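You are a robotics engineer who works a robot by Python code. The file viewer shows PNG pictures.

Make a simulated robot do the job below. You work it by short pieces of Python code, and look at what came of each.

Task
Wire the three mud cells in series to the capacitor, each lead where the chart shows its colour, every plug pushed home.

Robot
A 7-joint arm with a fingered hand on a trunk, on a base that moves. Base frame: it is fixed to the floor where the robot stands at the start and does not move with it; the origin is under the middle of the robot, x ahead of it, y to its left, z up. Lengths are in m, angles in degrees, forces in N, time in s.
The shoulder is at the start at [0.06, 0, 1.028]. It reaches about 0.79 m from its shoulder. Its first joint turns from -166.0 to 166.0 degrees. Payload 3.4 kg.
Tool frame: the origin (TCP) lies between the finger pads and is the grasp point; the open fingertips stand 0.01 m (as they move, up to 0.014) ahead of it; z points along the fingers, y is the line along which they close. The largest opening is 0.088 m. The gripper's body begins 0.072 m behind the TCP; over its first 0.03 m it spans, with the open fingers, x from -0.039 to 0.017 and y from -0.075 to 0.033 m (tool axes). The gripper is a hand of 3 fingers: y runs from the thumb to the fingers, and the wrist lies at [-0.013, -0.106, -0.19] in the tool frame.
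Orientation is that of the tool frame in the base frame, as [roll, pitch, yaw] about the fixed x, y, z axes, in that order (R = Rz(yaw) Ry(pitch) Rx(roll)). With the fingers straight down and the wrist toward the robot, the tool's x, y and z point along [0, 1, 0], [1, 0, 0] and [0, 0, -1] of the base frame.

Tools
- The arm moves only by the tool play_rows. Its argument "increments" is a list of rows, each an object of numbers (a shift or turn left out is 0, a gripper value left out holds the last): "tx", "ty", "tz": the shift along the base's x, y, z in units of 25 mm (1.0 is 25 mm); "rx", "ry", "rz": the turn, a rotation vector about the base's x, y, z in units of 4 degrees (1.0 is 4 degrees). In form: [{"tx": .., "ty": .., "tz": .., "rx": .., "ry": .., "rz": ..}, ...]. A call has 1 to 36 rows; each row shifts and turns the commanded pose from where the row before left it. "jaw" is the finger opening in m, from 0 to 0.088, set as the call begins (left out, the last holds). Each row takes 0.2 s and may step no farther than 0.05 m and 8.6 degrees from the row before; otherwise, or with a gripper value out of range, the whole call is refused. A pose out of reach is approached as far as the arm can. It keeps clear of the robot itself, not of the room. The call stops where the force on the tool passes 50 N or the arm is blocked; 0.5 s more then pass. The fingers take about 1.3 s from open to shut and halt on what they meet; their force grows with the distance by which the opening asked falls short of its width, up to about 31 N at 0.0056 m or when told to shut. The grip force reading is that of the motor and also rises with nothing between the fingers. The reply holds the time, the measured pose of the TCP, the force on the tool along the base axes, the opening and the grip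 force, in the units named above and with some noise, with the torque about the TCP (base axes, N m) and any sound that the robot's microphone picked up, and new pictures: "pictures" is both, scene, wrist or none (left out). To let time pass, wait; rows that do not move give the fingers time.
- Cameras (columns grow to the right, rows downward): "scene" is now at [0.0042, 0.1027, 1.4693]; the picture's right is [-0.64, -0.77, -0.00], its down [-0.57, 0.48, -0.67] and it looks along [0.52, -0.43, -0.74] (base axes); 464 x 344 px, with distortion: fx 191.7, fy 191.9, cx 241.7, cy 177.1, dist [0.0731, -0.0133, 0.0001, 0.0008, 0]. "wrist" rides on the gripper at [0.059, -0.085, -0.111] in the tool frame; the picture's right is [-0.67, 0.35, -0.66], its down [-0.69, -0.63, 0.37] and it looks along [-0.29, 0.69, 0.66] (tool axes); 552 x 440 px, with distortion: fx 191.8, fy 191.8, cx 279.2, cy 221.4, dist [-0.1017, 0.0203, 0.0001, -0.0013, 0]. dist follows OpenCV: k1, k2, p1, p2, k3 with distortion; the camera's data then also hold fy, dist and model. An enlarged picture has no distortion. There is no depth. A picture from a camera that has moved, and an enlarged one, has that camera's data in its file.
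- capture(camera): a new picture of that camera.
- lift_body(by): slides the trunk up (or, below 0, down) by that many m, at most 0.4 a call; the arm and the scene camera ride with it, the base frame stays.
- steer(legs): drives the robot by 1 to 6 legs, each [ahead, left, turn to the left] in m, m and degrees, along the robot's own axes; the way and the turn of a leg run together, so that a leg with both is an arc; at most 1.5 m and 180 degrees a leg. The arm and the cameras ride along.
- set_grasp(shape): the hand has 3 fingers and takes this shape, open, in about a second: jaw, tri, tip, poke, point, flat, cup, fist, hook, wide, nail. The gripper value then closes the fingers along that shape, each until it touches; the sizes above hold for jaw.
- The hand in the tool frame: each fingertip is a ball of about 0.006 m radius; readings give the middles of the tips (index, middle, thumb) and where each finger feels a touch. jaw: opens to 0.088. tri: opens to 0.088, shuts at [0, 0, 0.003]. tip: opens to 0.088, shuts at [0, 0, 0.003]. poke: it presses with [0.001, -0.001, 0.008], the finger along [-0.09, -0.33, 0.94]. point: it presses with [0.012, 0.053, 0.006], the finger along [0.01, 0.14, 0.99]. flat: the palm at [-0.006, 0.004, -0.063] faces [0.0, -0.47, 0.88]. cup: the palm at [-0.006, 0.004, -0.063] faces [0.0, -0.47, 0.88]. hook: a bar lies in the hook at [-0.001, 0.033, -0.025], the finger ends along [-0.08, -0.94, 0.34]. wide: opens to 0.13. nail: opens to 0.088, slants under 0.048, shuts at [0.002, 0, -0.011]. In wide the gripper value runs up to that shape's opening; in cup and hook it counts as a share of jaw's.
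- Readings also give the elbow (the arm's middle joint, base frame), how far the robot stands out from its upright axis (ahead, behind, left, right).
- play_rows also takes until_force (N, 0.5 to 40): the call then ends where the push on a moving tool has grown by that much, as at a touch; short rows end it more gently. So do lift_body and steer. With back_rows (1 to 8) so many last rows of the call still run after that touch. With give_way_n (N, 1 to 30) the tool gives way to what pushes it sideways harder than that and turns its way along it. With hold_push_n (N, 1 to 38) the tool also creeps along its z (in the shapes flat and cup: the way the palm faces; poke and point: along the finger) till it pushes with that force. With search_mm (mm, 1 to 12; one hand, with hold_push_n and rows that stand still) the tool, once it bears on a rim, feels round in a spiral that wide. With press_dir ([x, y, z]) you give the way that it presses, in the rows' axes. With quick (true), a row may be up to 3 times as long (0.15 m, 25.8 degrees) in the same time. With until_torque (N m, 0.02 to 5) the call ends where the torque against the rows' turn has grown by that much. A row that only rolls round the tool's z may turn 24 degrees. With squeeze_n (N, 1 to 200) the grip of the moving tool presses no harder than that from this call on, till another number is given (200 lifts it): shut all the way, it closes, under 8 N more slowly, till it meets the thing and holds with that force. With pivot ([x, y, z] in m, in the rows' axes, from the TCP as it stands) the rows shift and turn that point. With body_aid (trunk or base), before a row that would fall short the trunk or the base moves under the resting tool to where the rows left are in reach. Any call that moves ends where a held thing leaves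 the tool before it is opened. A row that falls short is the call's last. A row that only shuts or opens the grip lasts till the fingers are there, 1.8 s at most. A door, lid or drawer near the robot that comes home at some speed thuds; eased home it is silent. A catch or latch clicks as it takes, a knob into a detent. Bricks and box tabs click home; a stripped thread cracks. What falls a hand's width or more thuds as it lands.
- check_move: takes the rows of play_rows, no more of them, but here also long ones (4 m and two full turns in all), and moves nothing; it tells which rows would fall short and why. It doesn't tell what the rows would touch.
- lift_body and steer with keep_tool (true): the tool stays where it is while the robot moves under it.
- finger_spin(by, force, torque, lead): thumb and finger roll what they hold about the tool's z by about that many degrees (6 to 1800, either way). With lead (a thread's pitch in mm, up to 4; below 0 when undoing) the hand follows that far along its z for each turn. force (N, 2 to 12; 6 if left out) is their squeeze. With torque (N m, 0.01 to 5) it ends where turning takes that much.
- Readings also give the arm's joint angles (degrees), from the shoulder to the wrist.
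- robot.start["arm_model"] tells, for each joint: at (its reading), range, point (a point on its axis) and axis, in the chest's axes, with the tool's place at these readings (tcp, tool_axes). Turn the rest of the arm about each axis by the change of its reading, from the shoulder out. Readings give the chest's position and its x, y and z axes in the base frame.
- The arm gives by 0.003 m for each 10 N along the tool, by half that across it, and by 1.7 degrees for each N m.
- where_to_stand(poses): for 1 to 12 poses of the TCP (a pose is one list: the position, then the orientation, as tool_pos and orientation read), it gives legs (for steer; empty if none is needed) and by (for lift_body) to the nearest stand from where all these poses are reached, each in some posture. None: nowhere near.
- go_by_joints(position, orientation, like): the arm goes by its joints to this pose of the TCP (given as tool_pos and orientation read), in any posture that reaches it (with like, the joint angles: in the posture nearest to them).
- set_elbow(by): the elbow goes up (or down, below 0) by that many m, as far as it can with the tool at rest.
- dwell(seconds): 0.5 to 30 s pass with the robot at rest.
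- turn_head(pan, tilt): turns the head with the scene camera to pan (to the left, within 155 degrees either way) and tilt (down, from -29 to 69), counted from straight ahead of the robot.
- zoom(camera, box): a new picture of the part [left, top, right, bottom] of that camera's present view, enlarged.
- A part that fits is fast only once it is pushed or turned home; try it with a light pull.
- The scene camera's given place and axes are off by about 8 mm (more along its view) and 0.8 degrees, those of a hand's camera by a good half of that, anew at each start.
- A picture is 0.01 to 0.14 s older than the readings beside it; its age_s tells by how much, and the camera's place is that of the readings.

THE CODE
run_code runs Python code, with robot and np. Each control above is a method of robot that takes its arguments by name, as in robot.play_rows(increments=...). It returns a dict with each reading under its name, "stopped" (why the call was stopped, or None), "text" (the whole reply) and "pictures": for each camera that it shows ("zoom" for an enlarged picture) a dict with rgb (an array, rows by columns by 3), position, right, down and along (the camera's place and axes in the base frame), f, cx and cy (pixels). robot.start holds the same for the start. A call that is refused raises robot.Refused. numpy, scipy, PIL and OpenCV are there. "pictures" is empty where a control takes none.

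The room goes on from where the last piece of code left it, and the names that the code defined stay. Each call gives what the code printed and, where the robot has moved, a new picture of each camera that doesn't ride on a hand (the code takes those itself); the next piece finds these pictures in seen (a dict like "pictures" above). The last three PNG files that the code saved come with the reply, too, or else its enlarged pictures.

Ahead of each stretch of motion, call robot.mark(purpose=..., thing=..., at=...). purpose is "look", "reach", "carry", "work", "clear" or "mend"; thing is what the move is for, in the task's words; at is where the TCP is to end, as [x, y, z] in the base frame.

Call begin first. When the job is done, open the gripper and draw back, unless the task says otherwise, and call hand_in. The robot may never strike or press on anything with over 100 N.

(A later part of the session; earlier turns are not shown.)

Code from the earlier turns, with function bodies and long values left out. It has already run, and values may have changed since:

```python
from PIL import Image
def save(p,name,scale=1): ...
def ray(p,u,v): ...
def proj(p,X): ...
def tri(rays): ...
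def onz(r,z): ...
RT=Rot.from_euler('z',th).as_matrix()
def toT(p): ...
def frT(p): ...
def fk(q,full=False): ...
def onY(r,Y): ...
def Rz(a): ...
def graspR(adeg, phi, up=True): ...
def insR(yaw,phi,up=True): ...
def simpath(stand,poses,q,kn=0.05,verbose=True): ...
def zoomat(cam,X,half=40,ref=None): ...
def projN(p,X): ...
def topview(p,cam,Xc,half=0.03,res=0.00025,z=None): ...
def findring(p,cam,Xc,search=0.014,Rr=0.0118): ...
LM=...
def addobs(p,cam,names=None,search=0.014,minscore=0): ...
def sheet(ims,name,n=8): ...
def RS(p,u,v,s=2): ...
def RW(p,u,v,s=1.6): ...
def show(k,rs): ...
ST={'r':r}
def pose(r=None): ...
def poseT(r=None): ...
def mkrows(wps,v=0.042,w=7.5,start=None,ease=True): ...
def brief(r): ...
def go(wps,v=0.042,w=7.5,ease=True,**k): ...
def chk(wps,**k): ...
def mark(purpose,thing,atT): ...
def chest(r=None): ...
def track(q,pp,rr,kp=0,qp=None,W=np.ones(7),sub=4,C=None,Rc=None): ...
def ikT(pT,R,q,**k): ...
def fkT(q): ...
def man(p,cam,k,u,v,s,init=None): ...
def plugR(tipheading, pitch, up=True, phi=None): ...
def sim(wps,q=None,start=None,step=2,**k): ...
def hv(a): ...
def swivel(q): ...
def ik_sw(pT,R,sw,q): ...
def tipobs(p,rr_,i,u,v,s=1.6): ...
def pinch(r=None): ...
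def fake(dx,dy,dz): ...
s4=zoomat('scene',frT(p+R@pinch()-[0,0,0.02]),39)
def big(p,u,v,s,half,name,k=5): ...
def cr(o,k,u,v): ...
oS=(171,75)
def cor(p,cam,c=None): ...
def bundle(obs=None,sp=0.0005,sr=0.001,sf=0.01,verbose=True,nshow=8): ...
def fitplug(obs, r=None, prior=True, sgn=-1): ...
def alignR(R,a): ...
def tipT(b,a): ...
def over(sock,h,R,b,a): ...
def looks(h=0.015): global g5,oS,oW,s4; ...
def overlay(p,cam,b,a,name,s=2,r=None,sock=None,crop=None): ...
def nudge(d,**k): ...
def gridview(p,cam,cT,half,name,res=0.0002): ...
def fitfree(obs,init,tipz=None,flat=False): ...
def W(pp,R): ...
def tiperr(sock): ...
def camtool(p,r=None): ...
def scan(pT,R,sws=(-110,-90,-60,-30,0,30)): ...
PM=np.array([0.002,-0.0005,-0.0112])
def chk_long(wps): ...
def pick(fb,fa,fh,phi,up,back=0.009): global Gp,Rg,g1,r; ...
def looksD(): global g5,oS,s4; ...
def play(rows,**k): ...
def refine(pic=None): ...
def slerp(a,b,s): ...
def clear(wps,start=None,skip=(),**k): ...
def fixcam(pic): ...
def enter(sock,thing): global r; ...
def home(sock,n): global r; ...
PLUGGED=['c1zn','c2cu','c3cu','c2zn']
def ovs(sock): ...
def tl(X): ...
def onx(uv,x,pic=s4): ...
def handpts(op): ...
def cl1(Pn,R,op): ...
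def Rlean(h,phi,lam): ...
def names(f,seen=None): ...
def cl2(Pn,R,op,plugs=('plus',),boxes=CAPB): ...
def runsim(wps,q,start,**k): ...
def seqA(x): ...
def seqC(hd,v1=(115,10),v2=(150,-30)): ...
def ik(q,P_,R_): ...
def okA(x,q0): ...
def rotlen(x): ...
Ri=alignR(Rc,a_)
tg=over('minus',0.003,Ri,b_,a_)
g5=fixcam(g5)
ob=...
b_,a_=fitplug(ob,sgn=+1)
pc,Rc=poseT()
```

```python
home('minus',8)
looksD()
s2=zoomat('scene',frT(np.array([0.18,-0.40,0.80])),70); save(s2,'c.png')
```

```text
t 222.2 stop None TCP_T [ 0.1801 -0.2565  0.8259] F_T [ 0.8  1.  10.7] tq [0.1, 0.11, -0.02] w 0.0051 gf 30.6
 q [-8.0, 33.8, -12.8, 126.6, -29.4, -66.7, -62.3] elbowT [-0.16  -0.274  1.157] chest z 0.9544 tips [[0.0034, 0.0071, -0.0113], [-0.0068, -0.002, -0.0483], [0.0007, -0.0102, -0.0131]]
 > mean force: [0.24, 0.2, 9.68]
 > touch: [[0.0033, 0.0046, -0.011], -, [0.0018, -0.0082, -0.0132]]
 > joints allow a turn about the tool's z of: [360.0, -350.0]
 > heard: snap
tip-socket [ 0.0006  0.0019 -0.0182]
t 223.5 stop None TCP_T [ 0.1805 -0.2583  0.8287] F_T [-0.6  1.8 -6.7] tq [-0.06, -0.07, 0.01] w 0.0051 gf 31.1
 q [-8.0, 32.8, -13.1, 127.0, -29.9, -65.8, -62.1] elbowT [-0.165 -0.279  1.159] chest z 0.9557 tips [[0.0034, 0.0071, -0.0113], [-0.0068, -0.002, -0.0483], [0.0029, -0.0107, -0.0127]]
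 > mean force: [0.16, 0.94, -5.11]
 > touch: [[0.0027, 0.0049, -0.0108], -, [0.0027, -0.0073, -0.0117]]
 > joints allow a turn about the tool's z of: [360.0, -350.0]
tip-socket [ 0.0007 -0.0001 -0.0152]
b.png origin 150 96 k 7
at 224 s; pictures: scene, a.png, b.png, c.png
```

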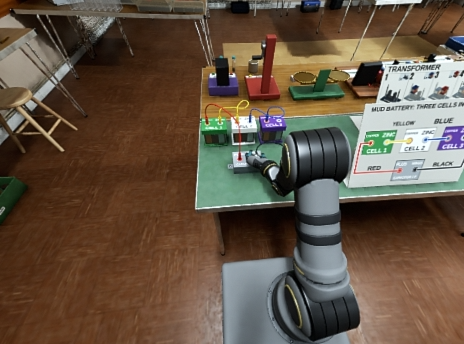

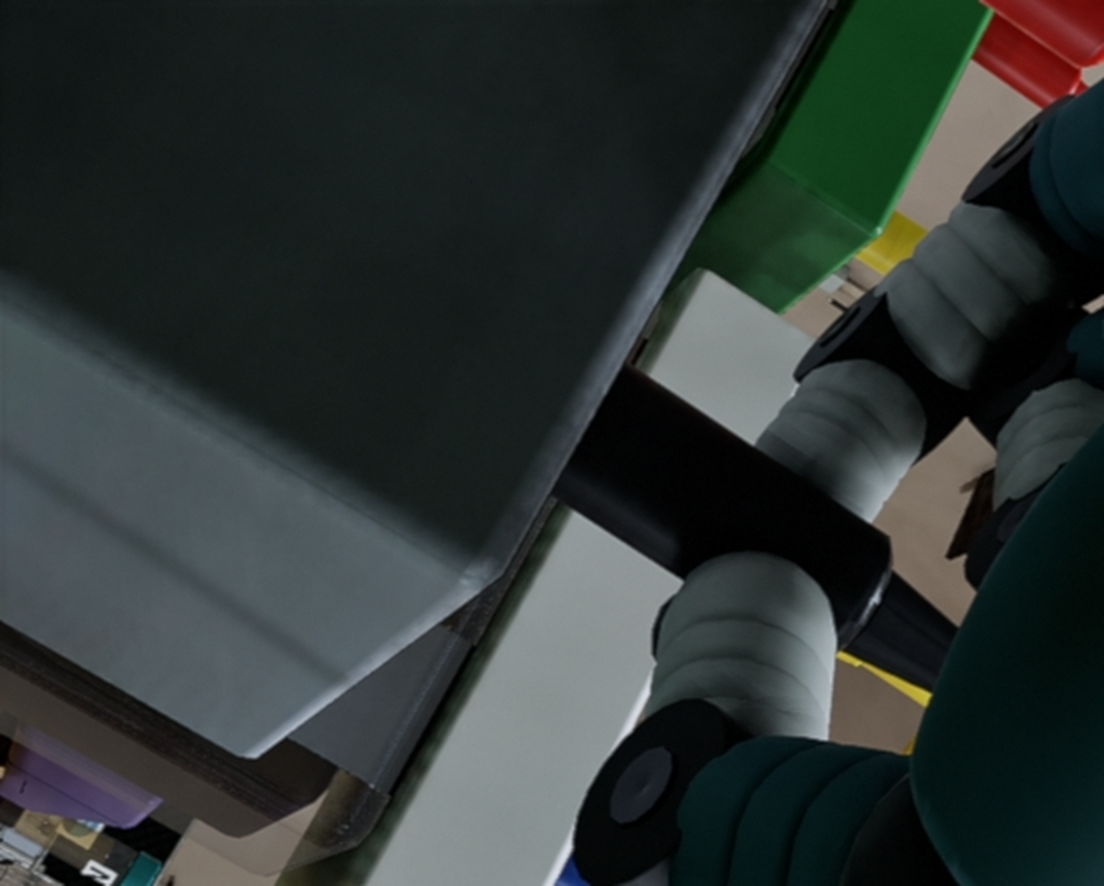

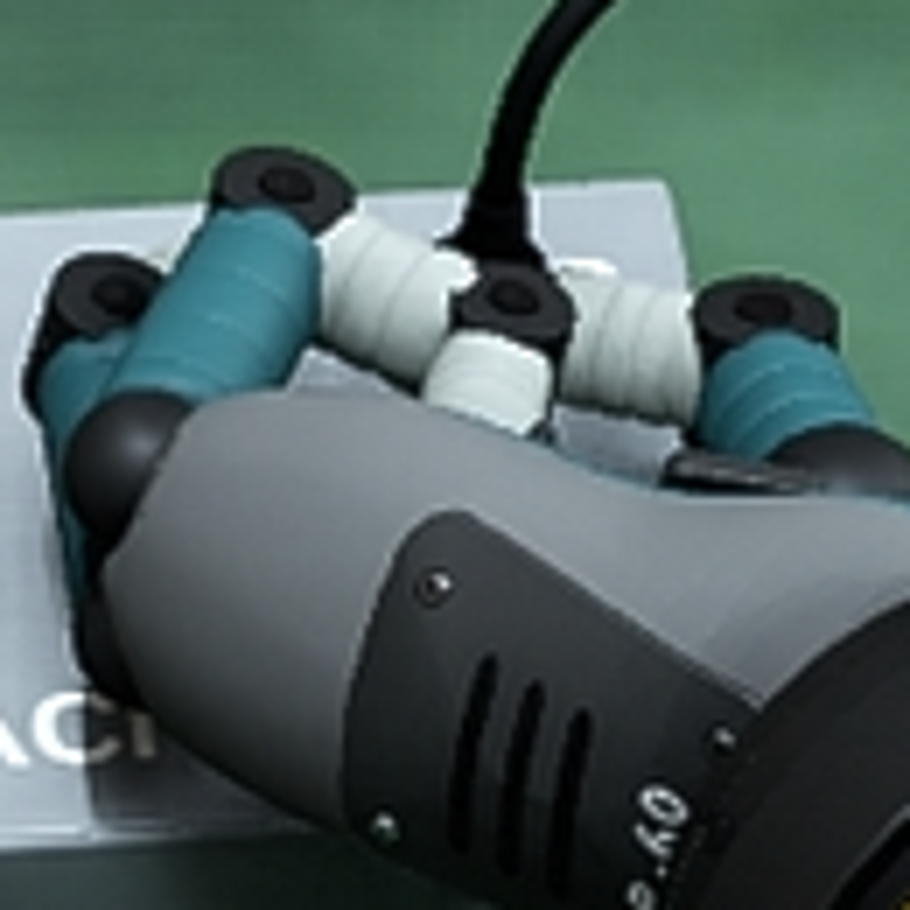

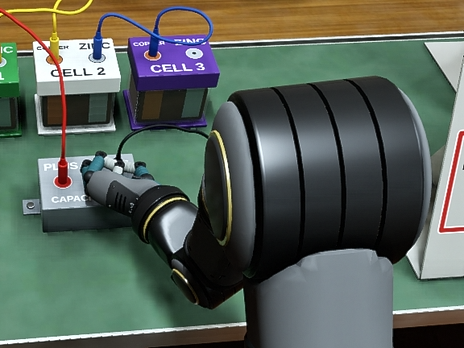

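```python
if 'minus' not in PLUGGED: PLUGGED.append('minus')
def onplane(pic,cam,u,v,A,B):
    c=cor(pic,cam); d=RT.T@ray(c,u,v); o=toT(np.array(c['position']))
    n=np.cross(np.r_[B[:2]-A[:2],0],[0,0,1]); t=((A-o)@n)/(d@n); return o+t*d
A_=toT(LM['minus']); B_=np.array([0.095,-0.49,0.766])
try:
    cordK=np.array([onplane(s2,'scene',u,v,A_,B_) for u,v in [(120,160),(122,143),(135,131),(160,126),(185,130),(207,137)]]); print(cordK)
except Exception as e:
    import traceback; traceback.print_exc()
```

```text
Traceback (most recent call last):
  File "code153", line 7, in <module>
    cordK=np.array([onplane(s2,'scene',u,v,A_,B_) for u,v in [(120,160),(122,143),(135,131),(160,126),(185,130),(207,137)]]); print(cordK)
                    ~~~~~~~^^^^^^^^^^^^^^^^^^^^^^
  File "code153", line 3, in onplane
    c=cor(pic,cam); d=RT.T@ray(c,u,v); o=toT(np.array(c['position']))
                      ~~~~^~~~~~~~~~~
ValueError: matmul: Input operand 1 has a mismatch in its core dimension 0, with gufunc signature (n?,k),(k,m?)->(n?,m?) (size 2 is different from 3)
at 224 s; pictures: none, as the robot has not moved
```

```python
def onplane(pic,cam,u,v,A,B):
    c=cor(pic,cam); o,d=ray(c,u,v); d=RT.T@np.array(d); o=toT(np.array(o))
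    n=np.cross(np.r_[B[:2]-A[:2],0],[0,0,1]); t=((A-o)@n)/(d@n); return o+t*d
cordK=np.array([onplane(s2,'scene',u,v,A_,B_) for u,v in [(120,160),(122,143),(135,131),(160,126),(185,130),(207,137)]]); print(cordK)
for B2 in ([0.14,-0.49,0.766],[0.18,-0.49,0.766]):
    print(np.array([onplane(s2,'scene',u,v,A_,np.array(B2)) for u,v in [(120,160),(122,143),(135,131),(160,126),(185,130),(207,137)]]))
w0=robot.capture(camera='wrist')['pictures']['wrist']; 
Image.fromarray(w0['rgb']).resize((1104,880),Image.BICUBIC).save('a.png')
```

```text
[[ 0.166  -0.2597  0.8376]
 [ 0.166  -0.2598  0.865 ]
 [ 0.1622 -0.2722  0.8859]
 [ 0.1544 -0.2973  0.8985]
 [ 0.1463 -0.3235  0.898 ]
 [ 0.139  -0.3473  0.8927]]
[[ 0.1666 -0.2598  0.837 ]
 [ 0.1666 -0.2599  0.8644]
 [ 0.1651 -0.2729  0.8832]
 [ 0.162  -0.2997  0.8914]
 [ 0.1587 -0.328   0.8863]
 [ 0.1557 -0.3542  0.8765]]
[[ 0.1671 -0.2599  0.8365]
 [ 0.1672 -0.2601  0.8638]
 [ 0.1679 -0.2736  0.8805]
 [ 0.1695 -0.302   0.8844]
 [ 0.1712 -0.3326  0.8745]
 [ 0.1728 -0.3614  0.8599]]
at 224 s; pictures: a.png
```

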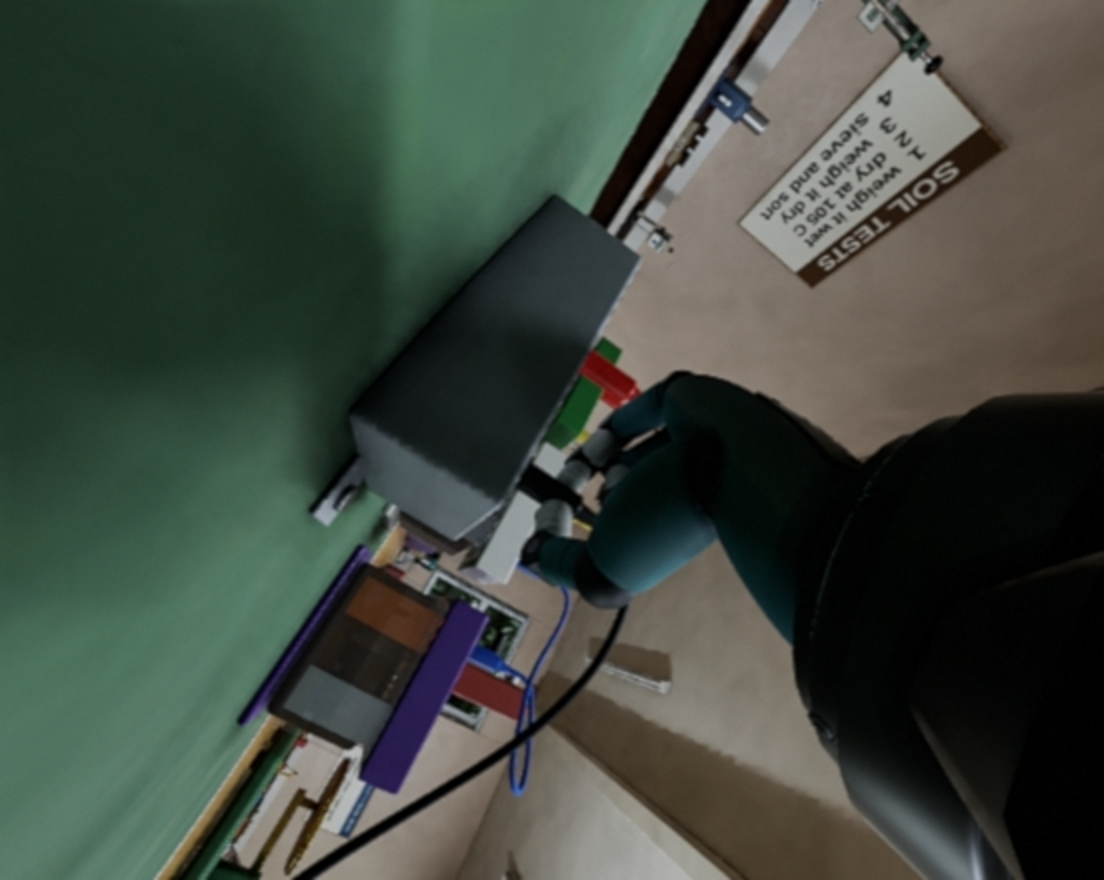

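```python
def curve3(picA,camA,ptsA,picB,camB,ptsB,tr=(0.3,1.1)):
    cA=cor(picA,camA); cB=cor(picB,camB); P=np.array(ptsB,float)
    dense=np.concatenate([np.linspace(P[i],P[i+1],40) for i in range(len(P)-1)])
    outp=[]
    for u,v in ptsA:
        o,d=ray(cA,u,v); o=np.array(o); d=np.array(d)/np.linalg.norm(d); best=(1e9,None)
        for t in np.arange(tr[0],tr[1],0.001):
            X=o+t*d
            if (X-np.array(cB['position']))@np.array(cB['along'])<0.02: continue
            e=np.linalg.norm(dense-projN(cB,X),axis=1).min()
            if e<best[0]: best=(e,toT(X))
        outp.append(np.r_[best[1],best[0]])
    return np.array(outp)
wp=np.array([(623,610),(605,650),(560,705),(500,752),(420,803),(300,878)])/2
print(curve3(s2,'scene',[(135,131),(160,126),(185,130),(207,137)],w0,'wrist',wp,tr=(0.6,0.9)))
print([onplane(w0,'wrist',u,v,A_,np.array([0.14,-0.49,0.766])) for u,v in wp])
```

```text
[[ 0.176  -0.2757  0.8728  4.3069]
 [ 0.1839 -0.3064  0.871   0.3213]
 [ 0.193  -0.3405  0.8539  0.5439]
 [ 0.2034 -0.3741  0.8303  0.6212]]
[array([ 0.164 , -0.2824,  0.8676]), array([ 0.1622, -0.2981,  0.8653]), array([ 0.1597, -0.3196,  0.8558]), array([ 0.1576, -0.3375,  0.8428]), array([ 0.1556, -0.3552,  0.8275]), array([ 0.1533, -0.3753,  0.8091])]
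at 224 s; pictures: none, as the robot has not moved
```

```python
pm=np.array(PM,float); pc,Rc=poseT(); Pn0=pc+Rc@pm
Rg3=graspR(-100,25,True)
wD=[W(Pn0-0.032*Rc[:,2]+[0,0,0.006],Rc),W((0.11,-0.28,0.875),slerp(Rc,Rg3,0.4)),W((0.10,-0.41,0.875),slerp(Rc,Rg3,0.85))]
sim(wD); clear(wD,skip=('minus',))
rows,pp_,rr_=mkrows(wD)
print([cl2(pp_[i]+rr_[i].as_matrix()@pm,rr_[i].as_matrix(),0.022,plugs=('plus','minus')) for i in range(len(pp_))])
print(robot.check_move(increments=rows)['text'][:60])
```

```text
0 [ -9  30 -13 131 -29 -66 -63] tcp [ 0.17 -0.25  0.83] err 0 el [-0.17 -0.27  1.16] wr [-0.04 -0.31  0.89]
2 [-10  22 -13 138 -26 -64 -64] tcp [ 0.14 -0.25  0.85] err 0 el [-0.2  -0.27  1.18] wr [-0.07 -0.3   0.91]
4 [-12  15 -11 142 -15 -56 -62] tcp [ 0.13 -0.26  0.86] err 0 el [-0.23 -0.28  1.2 ] wr [-0.08 -0.29  0.93]
6 [-15   9 -10 142   3 -45 -63] tcp [ 0.12 -0.28  0.87] err 0 el [-0.26 -0.28  1.21] wr [-0.08 -0.27  0.95]
8 [-17   6 -10 140  24 -36 -68] tcp [ 0.12 -0.3   0.87] err 0 el [-0.27 -0.28  1.21] wr [-0.07 -0.25  0.97]
10 [-17   4 -11 137  40 -29 -76] tcp [ 0.11 -0.33  0.87] err 0 el [-0.28 -0.28  1.21] wr [-0.06 -0.26  0.99]
12 [-15   4 -15 134  55 -22 -86] tcp [ 0.1  -0.37  0.87] err 0 el [-0.28 -0.29  1.21] wr [-0.05 -0.29  1.01]
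14 [ -12    6  -19  128   76  -16 -103] tcp [ 0.1  -0.41  0.87] err 0 el [-0.27 -0.29  1.21] wr [-0.03 -0.32  1.02]
15 [ -12    6  -20  127   83  -15 -109] tcp [ 0.1  -0.42  0.87] err 0 el [-0.27 -0.29  1.21] wr [-0.02 -0.33  1.02]
clearance mm [(5, 'cam', 'table', 0), (5, 'pip', 'plug plus', 1), (14, 'ip', 'cap', 0), (14, 'thenar', 'cap', 0), (19, 'mpip', 'plug plus', 1)] rows 16
[(np.float64(-2.6), 'tip-minus'), (np.float64(3.8), 'tip-minus'), (np.float64(19.9), 'tip-minus'), (np.float64(27.4), 'tip-minus'), (np.float64(33.1), 'tip-minus'), (np.float64(36.4), 'dip-minus'), (np.float64(37.9), 'dip-minus'), (np.float64(39.5), 'dip-minus'), (np.float64(41.8), 'dip-minus'), (np.float64(45.7), 'dip-minus'), (np.float64(52.4), 'pip-minus'), (np.float64(60.8), 'pip-minus'), (np.float64(73.3), 'pip-minus'), (np.float64(90.5), 'pip-minus'), (np.float64(110.2), 'dip-box'), (np.float64(126.3), 'dip-box'), (np.float64(135.0), 'pip-box')]
every row is in reach
fingertips at the last pose, as now be
at 224 s; pictures: scene
```

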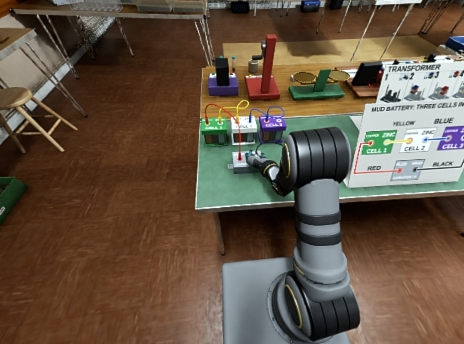

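```python
wD=[W(Pn0+[-0.031,0.004,0.013],Rc),W((0.11,-0.28,0.875),slerp(Rc,Rg3,0.4)),W((0.10,-0.41,0.875),slerp(Rc,Rg3,0.85))]
rows,pp_,rr_=mkrows(wD)
txt=robot.check_move(increments=rows)['text']
if txt.startswith('every'):
    mark('clear','black plug in the capacitor minus socket',wD[0][0])
    r=play([{}],jaw=0.022)
    mark('reach','last plug of the black lead',np.array([0.09,-0.5,0.76]))
    r=go(wD)
    w0=robot.capture(camera='wrist')['pictures']['wrist']; 
    Image.fromarray(w0['rgb']).resize((1104,880),Image.BICUBIC).save('a.png')
    s2=zoomat('scene',frT(np.array([0.18,-0.36,0.80])),70); save(s2,'b.png')
```

```text
t 225.3 stop None TCP_T [ 0.1806 -0.2582  0.8291] F_T [ 0.1 -0.3  0.2] tq [0.0, 0.01, 0.0] w 0.0225 gf 0.1
 q [-8.0, 32.8, -13.0, 127.0, -29.8, -65.9, -62.1] elbowT [-0.165 -0.279  1.159] chest z 0.9558 tips [[0.0012, 0.0174, -0.0109], [-0.0066, -0.0033, -0.0404], [0.0021, -0.0173, -0.0114]]
 > mean force: [-0.19, 0.73, -1.95]
 > joints allow a turn about the tool's z of: [360.0, -350.0]
t 228.9 stop None TCP_T [ 0.1028 -0.4179  0.8692] F_T [-0.1  0.3 -0.2] tq [-0.02, -0.03, 0.0] w 0.0223 gf 0.1
 q [-11.3, 6.3, -19.6, 126.7, 83.3, -15.5, -109.0] elbowT [-0.27  -0.292  1.21 ] chest z 0.9558 tips [[0.0012, 0.0163, -0.0105], [-0.0067, -0.0039, -0.0405], [0.0021, -0.0173, -0.0114]]
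 > joints allow a turn about the tool's z of: [330.0, 0.0]
at 229 s; pictures: scene, a.png, b.png
```

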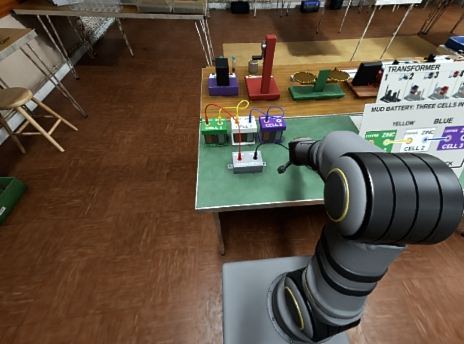

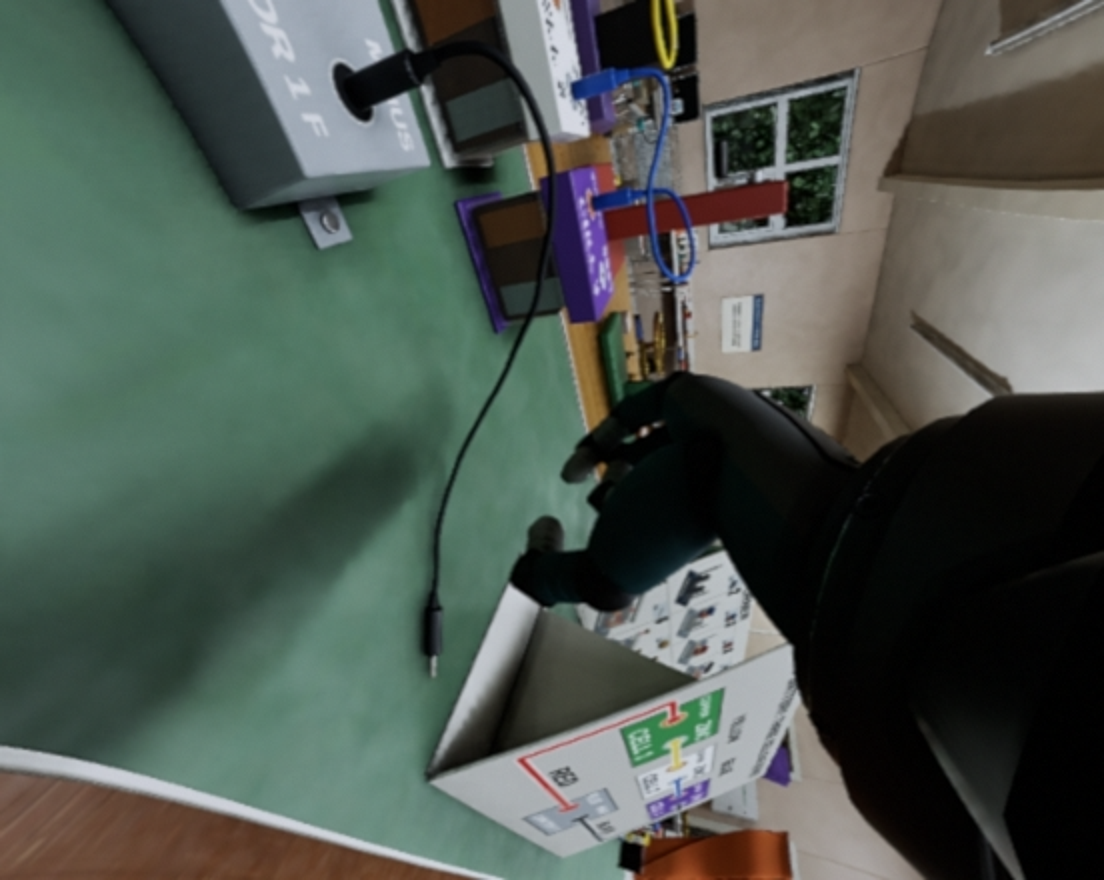

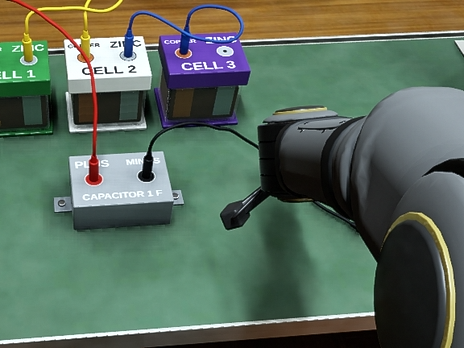

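```python
w1=robot.zoom(camera='wrist',box=[177,285,257,349])['pictures']['zoom']; save(w1,'a.png')
w2=zoomat('wrist',frT(np.array([0.32,-0.34,0.90])),70); save(w2,'b.png')
s3=zoomat('scene',frT(np.array([0.32,-0.33,0.90])),30); save(s3,'c.png')
```

```text
at 229 s; pictures: a.png, b.png, c.png
```

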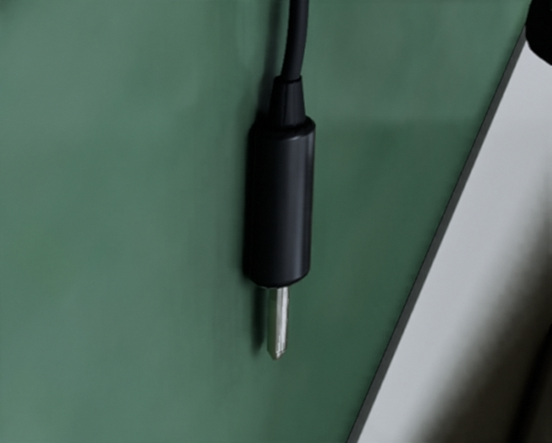

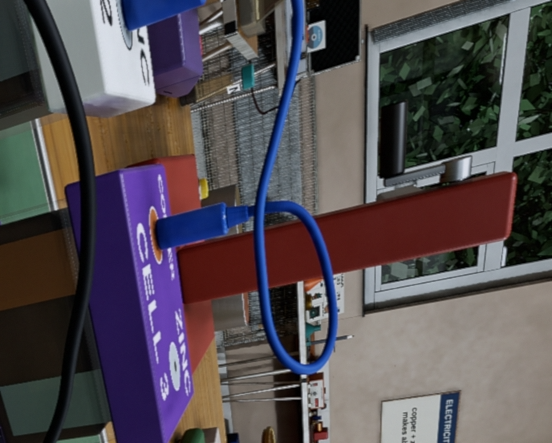

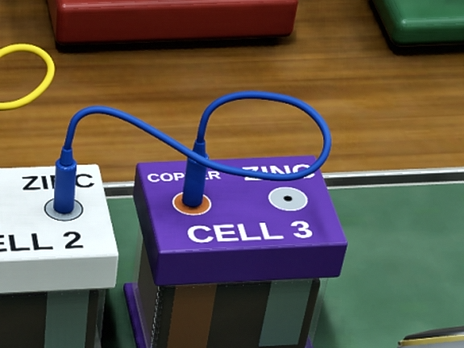

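```python
ob=[(w1,'wrist','bb',285,128,1),(w1,'wrist','bf',279,275,1),(w1,'wrist','tip',277,358,1)]
out=fitfree(ob,(0.10,-0.51,0.766,-110,0),flat=True)
kb,ka,kh=out[0].copy(),out[1].copy(),float(out[2])
sp=[(205,120),(220,101),(250,95),(285,100),(315,118),(328,145),(318,167),(290,176),(250,174),(210,164),(170,143),(130,121),(95,110),(75,120)]
wpA=[(270,207),(295,208),(315,235),(328,275),(333,320),(328,350),(310,369)]
wpB=[(310,369),(290,364),(272,338),(264,290),(259,230),(265,175),(282,110),(295,60),(298,10)]
blue=np.r_[curve3(s3,'scene',sp[:6],w2,'wrist',wpA,tr=(0.7,1.0)),curve3(s3,'scene',sp[6:],w2,'wrist',wpB,tr=(0.7,1.0))]
print(blue)
print('c3zn',toT(LM['c3zn']),projN(cor(w2,'wrist'),LM['c3zn']),projN(cor(s3,'scene'),LM['c3zn']))
# chart edge
for u,v in [(428,775),(510,585)]:
    o,d=ray(cor(w0,'wrist'),u/2,v/2); o=toT(np.array(o)); d=RT.T@np.array(d); print(o+d*(0.76-o[2])/d[2])
```

```text
back [ 0.0971 -0.5124  0.766 ] heading -131.1 pitch 0.1 tip [ 0.0669 -0.5471  0.7659] cost 1.4
[[ 0.3339 -0.3271  0.9112  0.416 ]
 [ 0.3376 -0.3349  0.92    0.2435]
 [ 0.3325 -0.3494  0.9262  0.6543]
 [ 0.3219 -0.3656  0.9292  0.4334]
 [ 0.3066 -0.3785  0.9278  0.0659]
 [ 0.2925 -0.3835  0.9209  3.1904]
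 [ 0.2827 -0.377   0.9147  0.3285]
 [ 0.2876 -0.3646  0.9064  0.5597]
 [ 0.2939 -0.3448  0.9043  0.5681]
 [ 0.3038 -0.3251  0.9047  0.1139]
 [ 0.3164 -0.3051  0.9099  0.7041]
 [ 0.3264 -0.2844  0.9177  0.46  ]
 [ 0.3374 -0.267   0.918   6.6192]
 [ 0.3427 -0.2574  0.9089 42.851 ]]
c3zn [ 0.3369 -0.3823  0.8561] [174.9651 366.9533] [286.7778 197.5063]
[ 0.0215 -0.6017  0.76  ]
[ 0.1767 -0.6057  0.76  ]
at 229 s; pictures: none, as the robot has not moved
```

```python
pc,Rc=poseT(); qn=np.array(ST['r']['joint angles'])
Rg=graspR(kh,26,True); Gp=kb+ka*0.0085; Gp[2]=0.766
wD2=[W((0.09,-0.49,0.825),slerp(Rc,Rg,0.75)),W(Gp+[0,0,0.025],Rg)]
q_=sim(wD2+[W(Gp,Rg)]); clear(wD2+[W(Gp,Rg)])
blueD=np.concatenate([np.linspace(blue[i,:3],blue[i+1,:3],6) for i in range(11)])
THUMB=[((0.002,-0.012,-0.012),0.007),((0.002,-0.024,-0.013),0.008),((0.002,-0.034,-0.016),0.008),((0.002,-0.034,-0.028),0.011),((0.002,-0.032,-0.04),0.014),((0.002,-0.03,-0.055),0.018),((0,-0.03,-0.08),0.024),((-0.0128,-0.062,-0.13),0.04),((0.063,-0.094,-0.12),0.02)]
def clblue(P_,R_):
    pts,rad,nm=handpts(0.008)
    pts=np.r_[pts,[t[0] for t in THUMB]]; rad=np.r_[rad,[t[1] for t in THUMB]]; nm=list(nm)+['th%d'%i for i in range(len(THUMB))]
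    Wp=P_+pts@R_.T
    D=np.linalg.norm(Wp[:,None]-blueD[None],axis=2).min(1)-rad-0.002
    return round(D.min()*1000),nm[D.argmin()]
S3=toT(LM['c3zn'])
for hd in (20,40,55,70):
    Ri=insR(hd,16,True)
    wE=[W(Gp+[0,0,0.025],Rg),W((0.16,-0.49,0.86),slerp(Rg,Ri,0.4)),W((0.285,-0.445,0.908),slerp(Rg,Ri,0.9)),W(S3+[0,0,0.048],Ri),W(S3+[0,0,0.021],Ri)]
    QE,eE=runsim(wE,q_,W(Gp,Rg)); el=fkT(QE[-1])[2]
    print(hd,np.round(QE[-1]).astype(int),round(eE),np.abs(QE).max(0).round(),'el',el[3].round(2),'wr',el[5].round(2),[clblue(*W(S3+[0,0,h],Ri)) for h in (0.048,0.04,0.021)])
    clear(wE,start=W(Gp,Rg))
```

```text
0 [ -11    7  -20  126   86  -17 -110] tcp [ 0.1  -0.42  0.87] err 0 el [-0.27 -0.29  1.21] wr [-0.02 -0.34  1.03]
2 [ -10   11  -20  123   96  -21 -112] tcp [ 0.09 -0.45  0.85] err 0 el [-0.25 -0.29  1.21] wr [-0.01 -0.35  1.02]
4 [  -7   19  -21  117  106  -25 -112] tcp [ 0.09 -0.48  0.83] err 0 el [-0.22 -0.29  1.19] wr [ 0.01 -0.37  1.  ]
6 [  -1   30  -19  107  120  -31 -114] tcp [ 0.09 -0.52  0.79] err 0 el [-0.17 -0.3   1.17] wr [ 0.05 -0.4   0.97]
8 [  -2   37  -20  105  119  -28 -108] tcp [ 0.09 -0.52  0.76] err 0 el [-0.15 -0.3   1.15] wr [ 0.05 -0.4   0.93]
clearance mm [(1, 'ip', 'table', 9), (5, 'pip', 'table', 9), (20, 'mpip', 'table', 9), (27, 'thenar', 'table', 9), (45, 'mcp', 'table', 9)] rows 9
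20 [-39  85 -78  83 164  25  -9] 17 [ 39.  85.  78. 106. 164.  31. 115.] el [-0.11 -0.16  0.97] wr [ 0.14 -0.34  0.91] [(-14, 'th5'), (-18, 'th5'), (-2, 'th5')]
clearance mm [(1, 'ip', 'table', 0), (5, 'pip', 'table', 0), (8, 'mpip', 'cell3', 20), (12, 'ip', 'plug c3cu', 19), (14, 'ip', 'cell3', 20)] rows 20
40 [  47   65   51   79  162   20 -131] 1 [ 62.  65.  54. 105. 164.  31. 140.] el [-0.15 -0.45  1.05] wr [ 0.13 -0.41  0.91] [(-13, 'th5'), (-8, 'th5'), (7, 'th5')]
clearance mm [(1, 'ip', 'table', 0), (5, 'pip', 'table', 0), (9, 'mpip', 'cell3', 20), (14, 'ip', 'cell3', 20), (16, 'thenar', 'cell3', 20)] rows 20
55 [  56   87   78   67  162   -7 -166] 2 [ 70.  87.  78. 105. 164.  31. 166.] el [-0.16 -0.49  0.96] wr [ 0.15 -0.47  0.91] [(-6, 'th4'), (1, 'th4'), (15, 'th5')]
clearance mm [(1, 'ip', 'table', 0), (5, 'pip', 'table', 0), (8, 'mpip', 'cell3', 20), (14, 'ip', 'cell3', 20), (16, 'thenar', 'cell3', 20)] rows 20
70 [  46   98   98   42  148  -38 -172] 2 [ 70.  98.  98. 105. 164.  38. 172.] el [-0.13 -0.45  0.92] wr [ 0.18 -0.51  0.91] [(2, 'th3'), (7, 'th4'), (22, 'th3')]
clearance mm [(-18, 'wrist', 'chart', 15), (1, 'ip', 'table', 0), (5, 'pip', 'table', 0), (7, 'mpip', 'cell3', 20), (14, 'ip', 'cell3', 20)] rows 20
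at 229 s; pictures: none, as the robot has not moved
```

```python
for hd in (40,48):
  Ri=insR(hd,17,True)
  for v1,v2 in (((-150,-20),(-150,-60)),((-160,-20),(-155,-60)),((-165,-25),(-150,-65)),((-170,-20),(-160,-60)),((-145,-35),(-145,-70))):
    wE=[W(Gp+[0,0,0.025],graspR(kh-4,22,True)),W((0.15,-0.49,0.86),graspR(*v1,True)),W((0.28,-0.45,0.905),graspR(*v2,True)),W(S3+[0,0,0.046],Ri),W(S3+[0,0,0.021],insR(hd,12,True))]
    QE,eE=runsim(wE,q_,W(Gp,Rg)); el=fkT(QE[-1])[2]
    print(hd,v1,v2,len(QE),np.round(QE[-1]).astype(int),round(eE),'maxq5',QE[:,4].max().round(),'maxq6',QE[:,5].max().round(),'el',el[3].round(2),'wr',el[5].round(2))
```

```text
40 (-150, -20) (-150, -60) 17 [ 24  54  14  79 149  33 -85] 0 maxq5 160.0 maxq6 33.0 el [-0.12 -0.38  1.08] wr [ 0.13 -0.42  0.9 ]
40 (-160, -20) (-155, -60) 18 [ -2  56 -25  79 154  42 -58] 0 maxq5 154.0 maxq6 42.0 el [-0.1  -0.3   1.07] wr [ 0.13 -0.42  0.9 ]
40 (-165, -25) (-150, -65) 19 [ -7  59 -32  79 155  44 -53] 0 maxq5 155.0 maxq6 44.0 el [-0.09 -0.28  1.07] wr [ 0.13 -0.42  0.9 ]
40 (-170, -20) (-160, -60) 19 [-16  65 -47  79 160  47 -42] 0 maxq5 160.0 maxq6 47.0 el [-0.09 -0.25  1.04] wr [ 0.13 -0.42  0.9 ]
40 (-145, -35) (-145, -70) 21 [  46   66   49   79  154   23 -121] 0 maxq5 164.0 maxq6 23.0 el [-0.14 -0.45  1.04] wr [ 0.13 -0.42  0.9 ]
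48 (-150, -20) (-150, -60) 19 [ 32  59  22  73 126  31 -74] 0 maxq5 161.0 maxq6 31.0 el [-0.12 -0.41  1.06] wr [ 0.14 -0.44  0.9 ]
48 (-160, -20) (-155, -60) 20 [  4  58 -21  73 140  46 -52] 0 maxq5 149.0 maxq6 46.0 el [-0.1  -0.32  1.07] wr [ 0.14 -0.44  0.9 ]
48 (-165, -25) (-150, -65) 20 [ -3  62 -33  73 145  50 -45] 0 maxq5 147.0 maxq6 50.0 el [-0.09 -0.3   1.05] wr [ 0.14 -0.44  0.9 ]
48 (-170, -20) (-160, -60) 21 [ -9  66 -43  73 149  53 -39] 0 maxq5 149.0 maxq6 53.0 el [-0.08 -0.28  1.04] wr [ 0.14 -0.44  0.9 ]
48 (-145, -35) (-145, -70) 21 [  53   77   63   73  125   12 -110] 1 maxq5 164.0 maxq6 23.0 el [-0.15 -0.48  1.  ] wr [ 0.14 -0.44  0.9 ]
at 229 s; pictures: none, as the robot has not moved
```

```python
rows=mkrows(wD2,v=0.03)[0]
txt=robot.check_move(increments=rows)['text']; print(txt[:30])
if txt.startswith('every'):
    mark('reach','last plug of the black lead',W(Gp,Rg)[0])
    r=play(rows)
    w1=zoomat('wrist',frT(Gp+ka*0.01),60); save(w1,'a.png')
    print([np.round(projN(cor(w1,'wrist'),frT(kb+ka*s_)),1) for s_ in (0,0.03,0.046)])
```

```text
every row is in reach
fingerti
t 232.0 stop None TCP_T [ 0.0846 -0.5246  0.7817] F_T [-0.3  0.5  0.9] tq [0.04, 0.0, 0.0] w 0.0223 gf 0.1
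 q [0.7, 32.3, -18.0, 105.8, 120.9, -30.8, -112.9] elbowT [-0.164 -0.305  1.159] chest z 0.9558 tips [[0.0012, 0.0163, -0.0105], [-0.0067, -0.0039, -0.0405], [0.0021, -0.0173, -0.0114]]
 > joints allow a turn about the tool's z of: [110.0, -30.0]
[array([243.8, 137.2]), array([302.3, 244.8]), array([329.3, 294.3])]
at 232 s; pictures: scene, a.png
```

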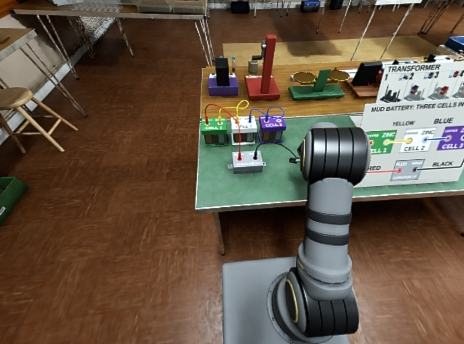

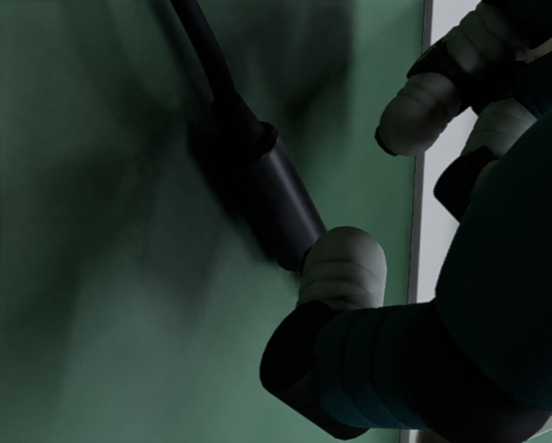

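```python
pick(kb+0.001*ka,ka,kh,26,True,0.0085)
```

```text
t 232.9 stop None TCP_T [ 0.0881 -0.5241  0.7632] F_T [-0.2 -0.4 -0.1] tq [-0.02, 0.01, 0.03] w 0.0223 gf 0.0
 q [-0.4, 35.6, -18.9, 105.1, 118.6, -29.6, -108.8] elbowT [-0.153 -0.298  1.149] chest z 0.9558 tips [[0.0012, 0.0163, -0.0105], [-0.0067, -0.0039, -0.0405], [0.0021, -0.0173, -0.0114]]
 > joints allow a turn about the tool's z of: [110.0, -40.0]
t 234.7 stop stopped in row 6: the force on the tool changed by as much as was asked; the commanded pose now lies on the row's line, as far along as the tool got TCP_T [ 0.0865 -0.5243  0.7587] F_T [ 0.4 -0.6  0.3] tq [-0.03, -0.03, -0.01] w 0.0221 gf 0.0
 q [-1.9, 36.8, -20.8, 105.1, 119.4, -28.6, -108.1] elbowT [-0.15  -0.298  1.145] chest z 0.9558 tips [[0.0012, 0.0163, -0.0105], [-0.0067, -0.0039, -0.0405], [0.0021, -0.0173, -0.0114]]
 > touch: [[0.0055, 0.0151, -0.0048], -, -]
 > joints allow a turn about the tool's z of: [110.0, -40.0]
 > stopped in row 6: the force on the tool changed by as much as was asked; the commanded pose now lies on the row's line, as far along as the tool got
pinch-G [-0.0005  0.0004  0.0018]
at 235 s; pictures: scene, a.png
```

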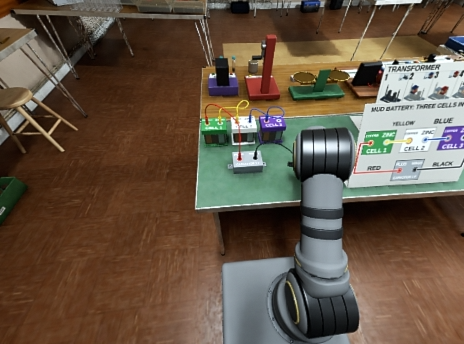

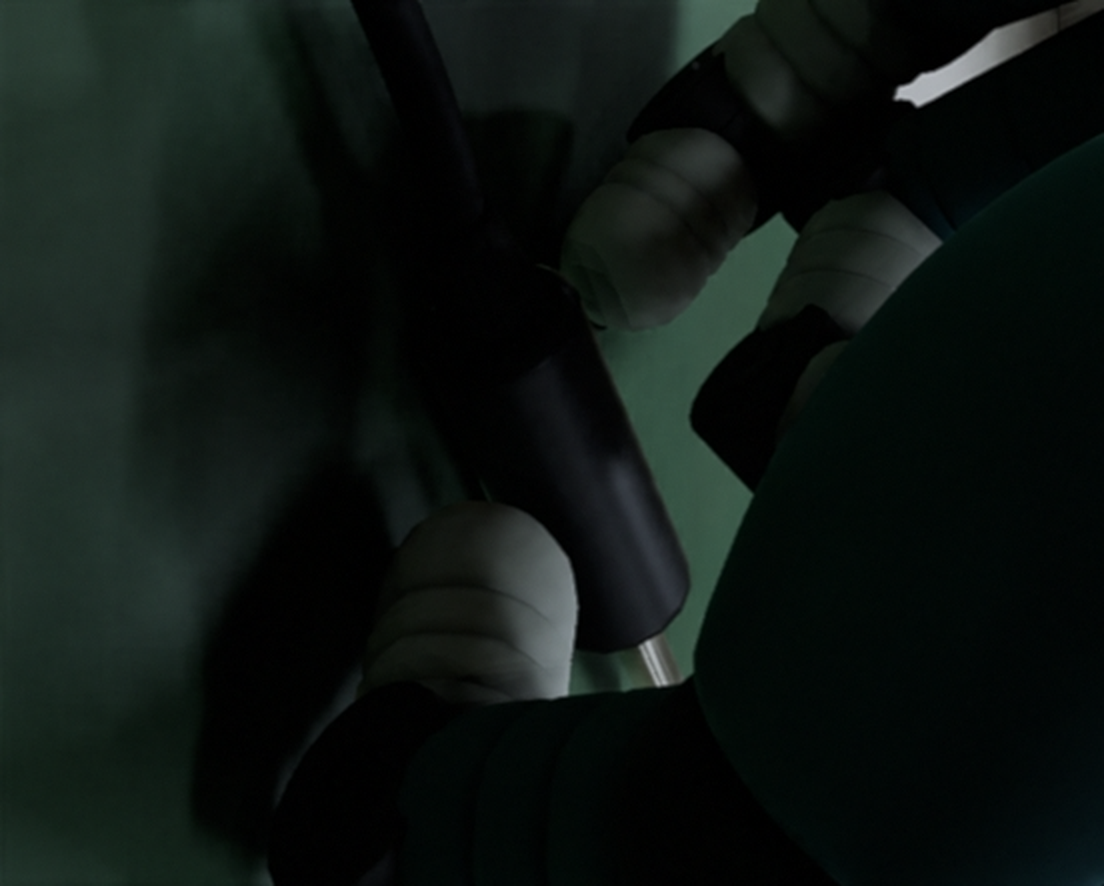

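```python
r=play([{}],jaw=0.0,squeeze_n=8,hold_push_n=3)
pc,Rc=poseT(); pm=pinch().copy(); Pn0=pc+Rc@pm; print(Pn0,Pn0-Gp)
w1=zoomat('wrist',frT(Gp),50)
im=np.clip((w1['rgb']/255.)**0.55*255,0,255).astype(np.uint8); Image.fromarray(im).resize((1104,886),Image.BICUBIC).save('a.png')
Ri=insR(48,17,True)
wE=[W(Pn0+[0.002,0.002,0.025],graspR(kh-4,22,True)),W((0.15,-0.485,0.86),graspR(-154,-20,True)),W((0.285,-0.45,0.905),graspR(-152,-60,True)),W(S3+[0,0,0.047],Ri)]
sim(wE); clear(wE)
rows,pp_,rr_=mkrows(wE)
for i in range(len(pp_)):
    R_=rr_[i].as_matrix(); ax=np.array([-np.cos(np.radians(20)),0,np.sin(np.radians(20))])
    print(i,'tip',np.round(pp_[i]+R_@(pm+ax*0.038),3),clblue(pp_[i],R_))
print(robot.check_move(increments=rows)['text'][:30])
```

```text
t 236.4 stop None TCP_T [ 0.0865 -0.5244  0.7586] F_T [1.1 0.5 2.8] tq [-0.03, 0.0, 0.04] w 0.0073 gf 6.1
 q [-1.8, 36.8, -20.7, 105.1, 119.4, -28.6, -108.2] elbowT [-0.15  -0.298  1.145] chest z 0.9559 tips [[0.0028, 0.0084, -0.0112], [-0.0071, -0.0036, -0.0453], [0.0019, -0.0125, -0.0121]]
 > touch: [[0.004, 0.0031, -0.0078], -, [0.0018, -0.008, -0.0109]]
 > joints allow a turn about the tool's z of: [110.0, -40.0]
[ 0.0898 -0.5176  0.768 ] [-0.001   0.002   0.0021]
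0 [   0   34  -19  105  123  -30 -110] tcp [ 0.09 -0.52  0.77] err 0 el [-0.16 -0.3   1.15] wr [ 0.06 -0.4   0.95]
2 [   5   28  -15  104  134  -32 -114] tcp [ 0.1  -0.51  0.81] err 0 el [-0.18 -0.31  1.17] wr [ 0.06 -0.41  0.99]
4 [   8   25  -13  104  142  -28 -110] tcp [ 0.12 -0.5   0.83] err 0 el [-0.2  -0.32  1.18] wr [ 0.05 -0.42  1.02]
6 [   8   22  -13  106  146  -19 -103] tcp [ 0.14 -0.49  0.84] err 0 el [-0.2  -0.32  1.18] wr [ 0.04 -0.42  1.02]
8 [  4  23 -18 106 148  -7 -91] tcp [ 0.18 -0.48  0.86] err 0 el [-0.2  -0.31  1.18] wr [ 0.04 -0.42  1.02]
10 [  1  29 -21 100 154   6 -83] tcp [ 0.24 -0.47  0.89] err 0 el [-0.18 -0.31  1.17] wr [ 0.06 -0.42  1.01]
12 [ 10  37 -11  91 151  17 -77] tcp [ 0.29 -0.45  0.9 ] err 0 el [-0.15 -0.33  1.14] wr [ 0.09 -0.43  0.98]
14 [ 19  46   1  81 133  25 -66] tcp [ 0.33 -0.41  0.9 ] err 0 el [-0.13 -0.36  1.11] wr [ 0.12 -0.44  0.96]
16 [ 21  52   5  74 123  31 -59] tcp [ 0.35 -0.38  0.9 ] err 0 el [-0.12 -0.37  1.09] wr [ 0.14 -0.44  0.94]
clearance mm [(2, 'ip', 'table', 0), (7, 'pip', 'table', 0), (22, 'mpip', 'table', 0), (28, 'ip', 'plug c3cu', 17), (29, 'thenar', 'table', 0)] rows 17
0 tip [ 0.065 -0.546  0.772] (185, 'th7')
1 tip [ 0.065 -0.544  0.786] (177, 'th8')
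2 tip [ 0.066 -0.54   0.801] (164, 'th8')
3 tip [ 0.07  -0.534  0.812] (153, 'th8')
4 tip [ 0.077 -0.527  0.819] (147, 'th8')
5 tip [ 0.087 -0.519  0.825] (144, 'th8')
6 tip [ 0.099 -0.511  0.828] (144, 'th8')
7 tip [ 0.113 -0.503  0.832] (146, 'th8')
8 tip [ 0.13  -0.495  0.838] (149, 'th8')
9 tip [ 0.155 -0.488  0.845] (136, 'th2')
10 tip [ 0.186 -0.48   0.853] (109, 'th2')
11 tip [ 0.22  -0.473  0.861] (81, 'th2')
12 tip [ 0.252 -0.464  0.866] (57, 'th2')
13 tip [ 0.279 -0.453  0.868] (40, 'th2')
14 tip [ 0.3   -0.437  0.867] (23, 'th2')
15 tip [ 0.319 -0.414  0.866] (7, 'th3')
16 tip [ 0.332 -0.392  0.865] (-4, 'th4')
17 tip [ 0.338 -0.381  0.865] (-7, 'th5')
every row is in reach
fingerti
at 236 s; pictures: scene, a.png
```

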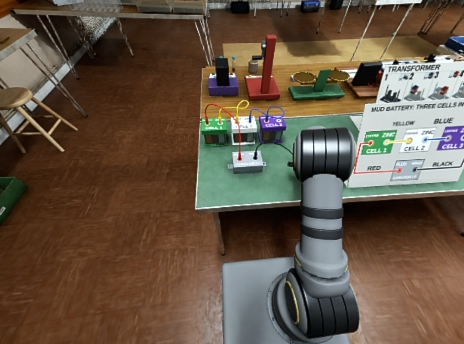

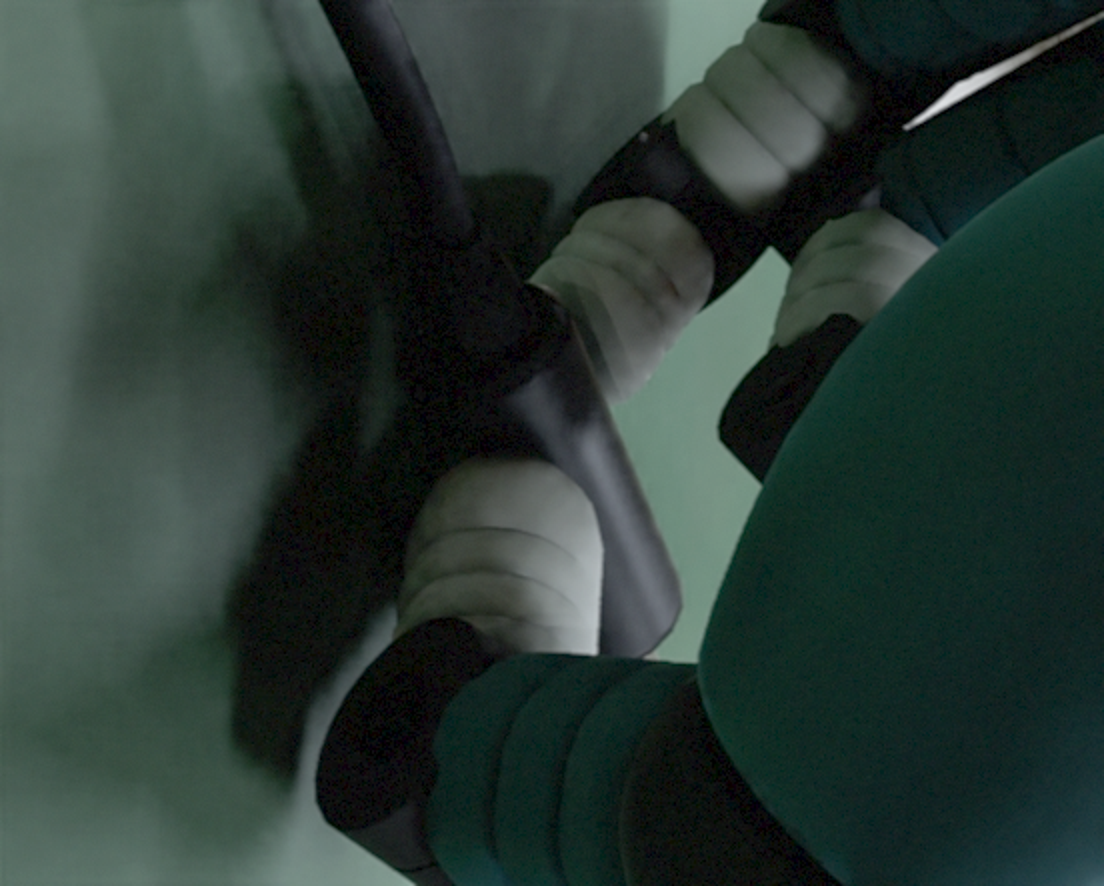

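```python
mark('carry','black plug to cell 3 zinc socket',wE[-1][0])
r=play(rows,jaw=0.0,squeeze_n=200)
looks()
s2=zoomat('scene',frT(np.array([0.27,-0.34,0.88])),50); save(s2,'c.png')
```

```text
t 240.5 stop None TCP_T [ 0.346  -0.3767  0.8967] F_T [ 0.5 -0.4  0. ] tq [0.0, 0.01, -0.01] w 0.0032 gf 14.3
 q [13.2, 52.0, -7.1, 73.3, 126.2, 35.9, -53.1] elbowT [-0.113 -0.348  1.089] chest z 0.9556 tips [[0.0042, 0.0071, -0.0105], [-0.007, -0.0013, -0.0497], [0.0027, -0.011, -0.0106]]
 > touch: [[0.0031, 0.0038, -0.0087], -, [0.0014, -0.0075, -0.0092]]
 > joints allow a turn about the tool's z of: [10.0, -60.0]
b.png origin 152 92 k 7
at 241 s; pictures: scene, a.png, b.png, c.png
```

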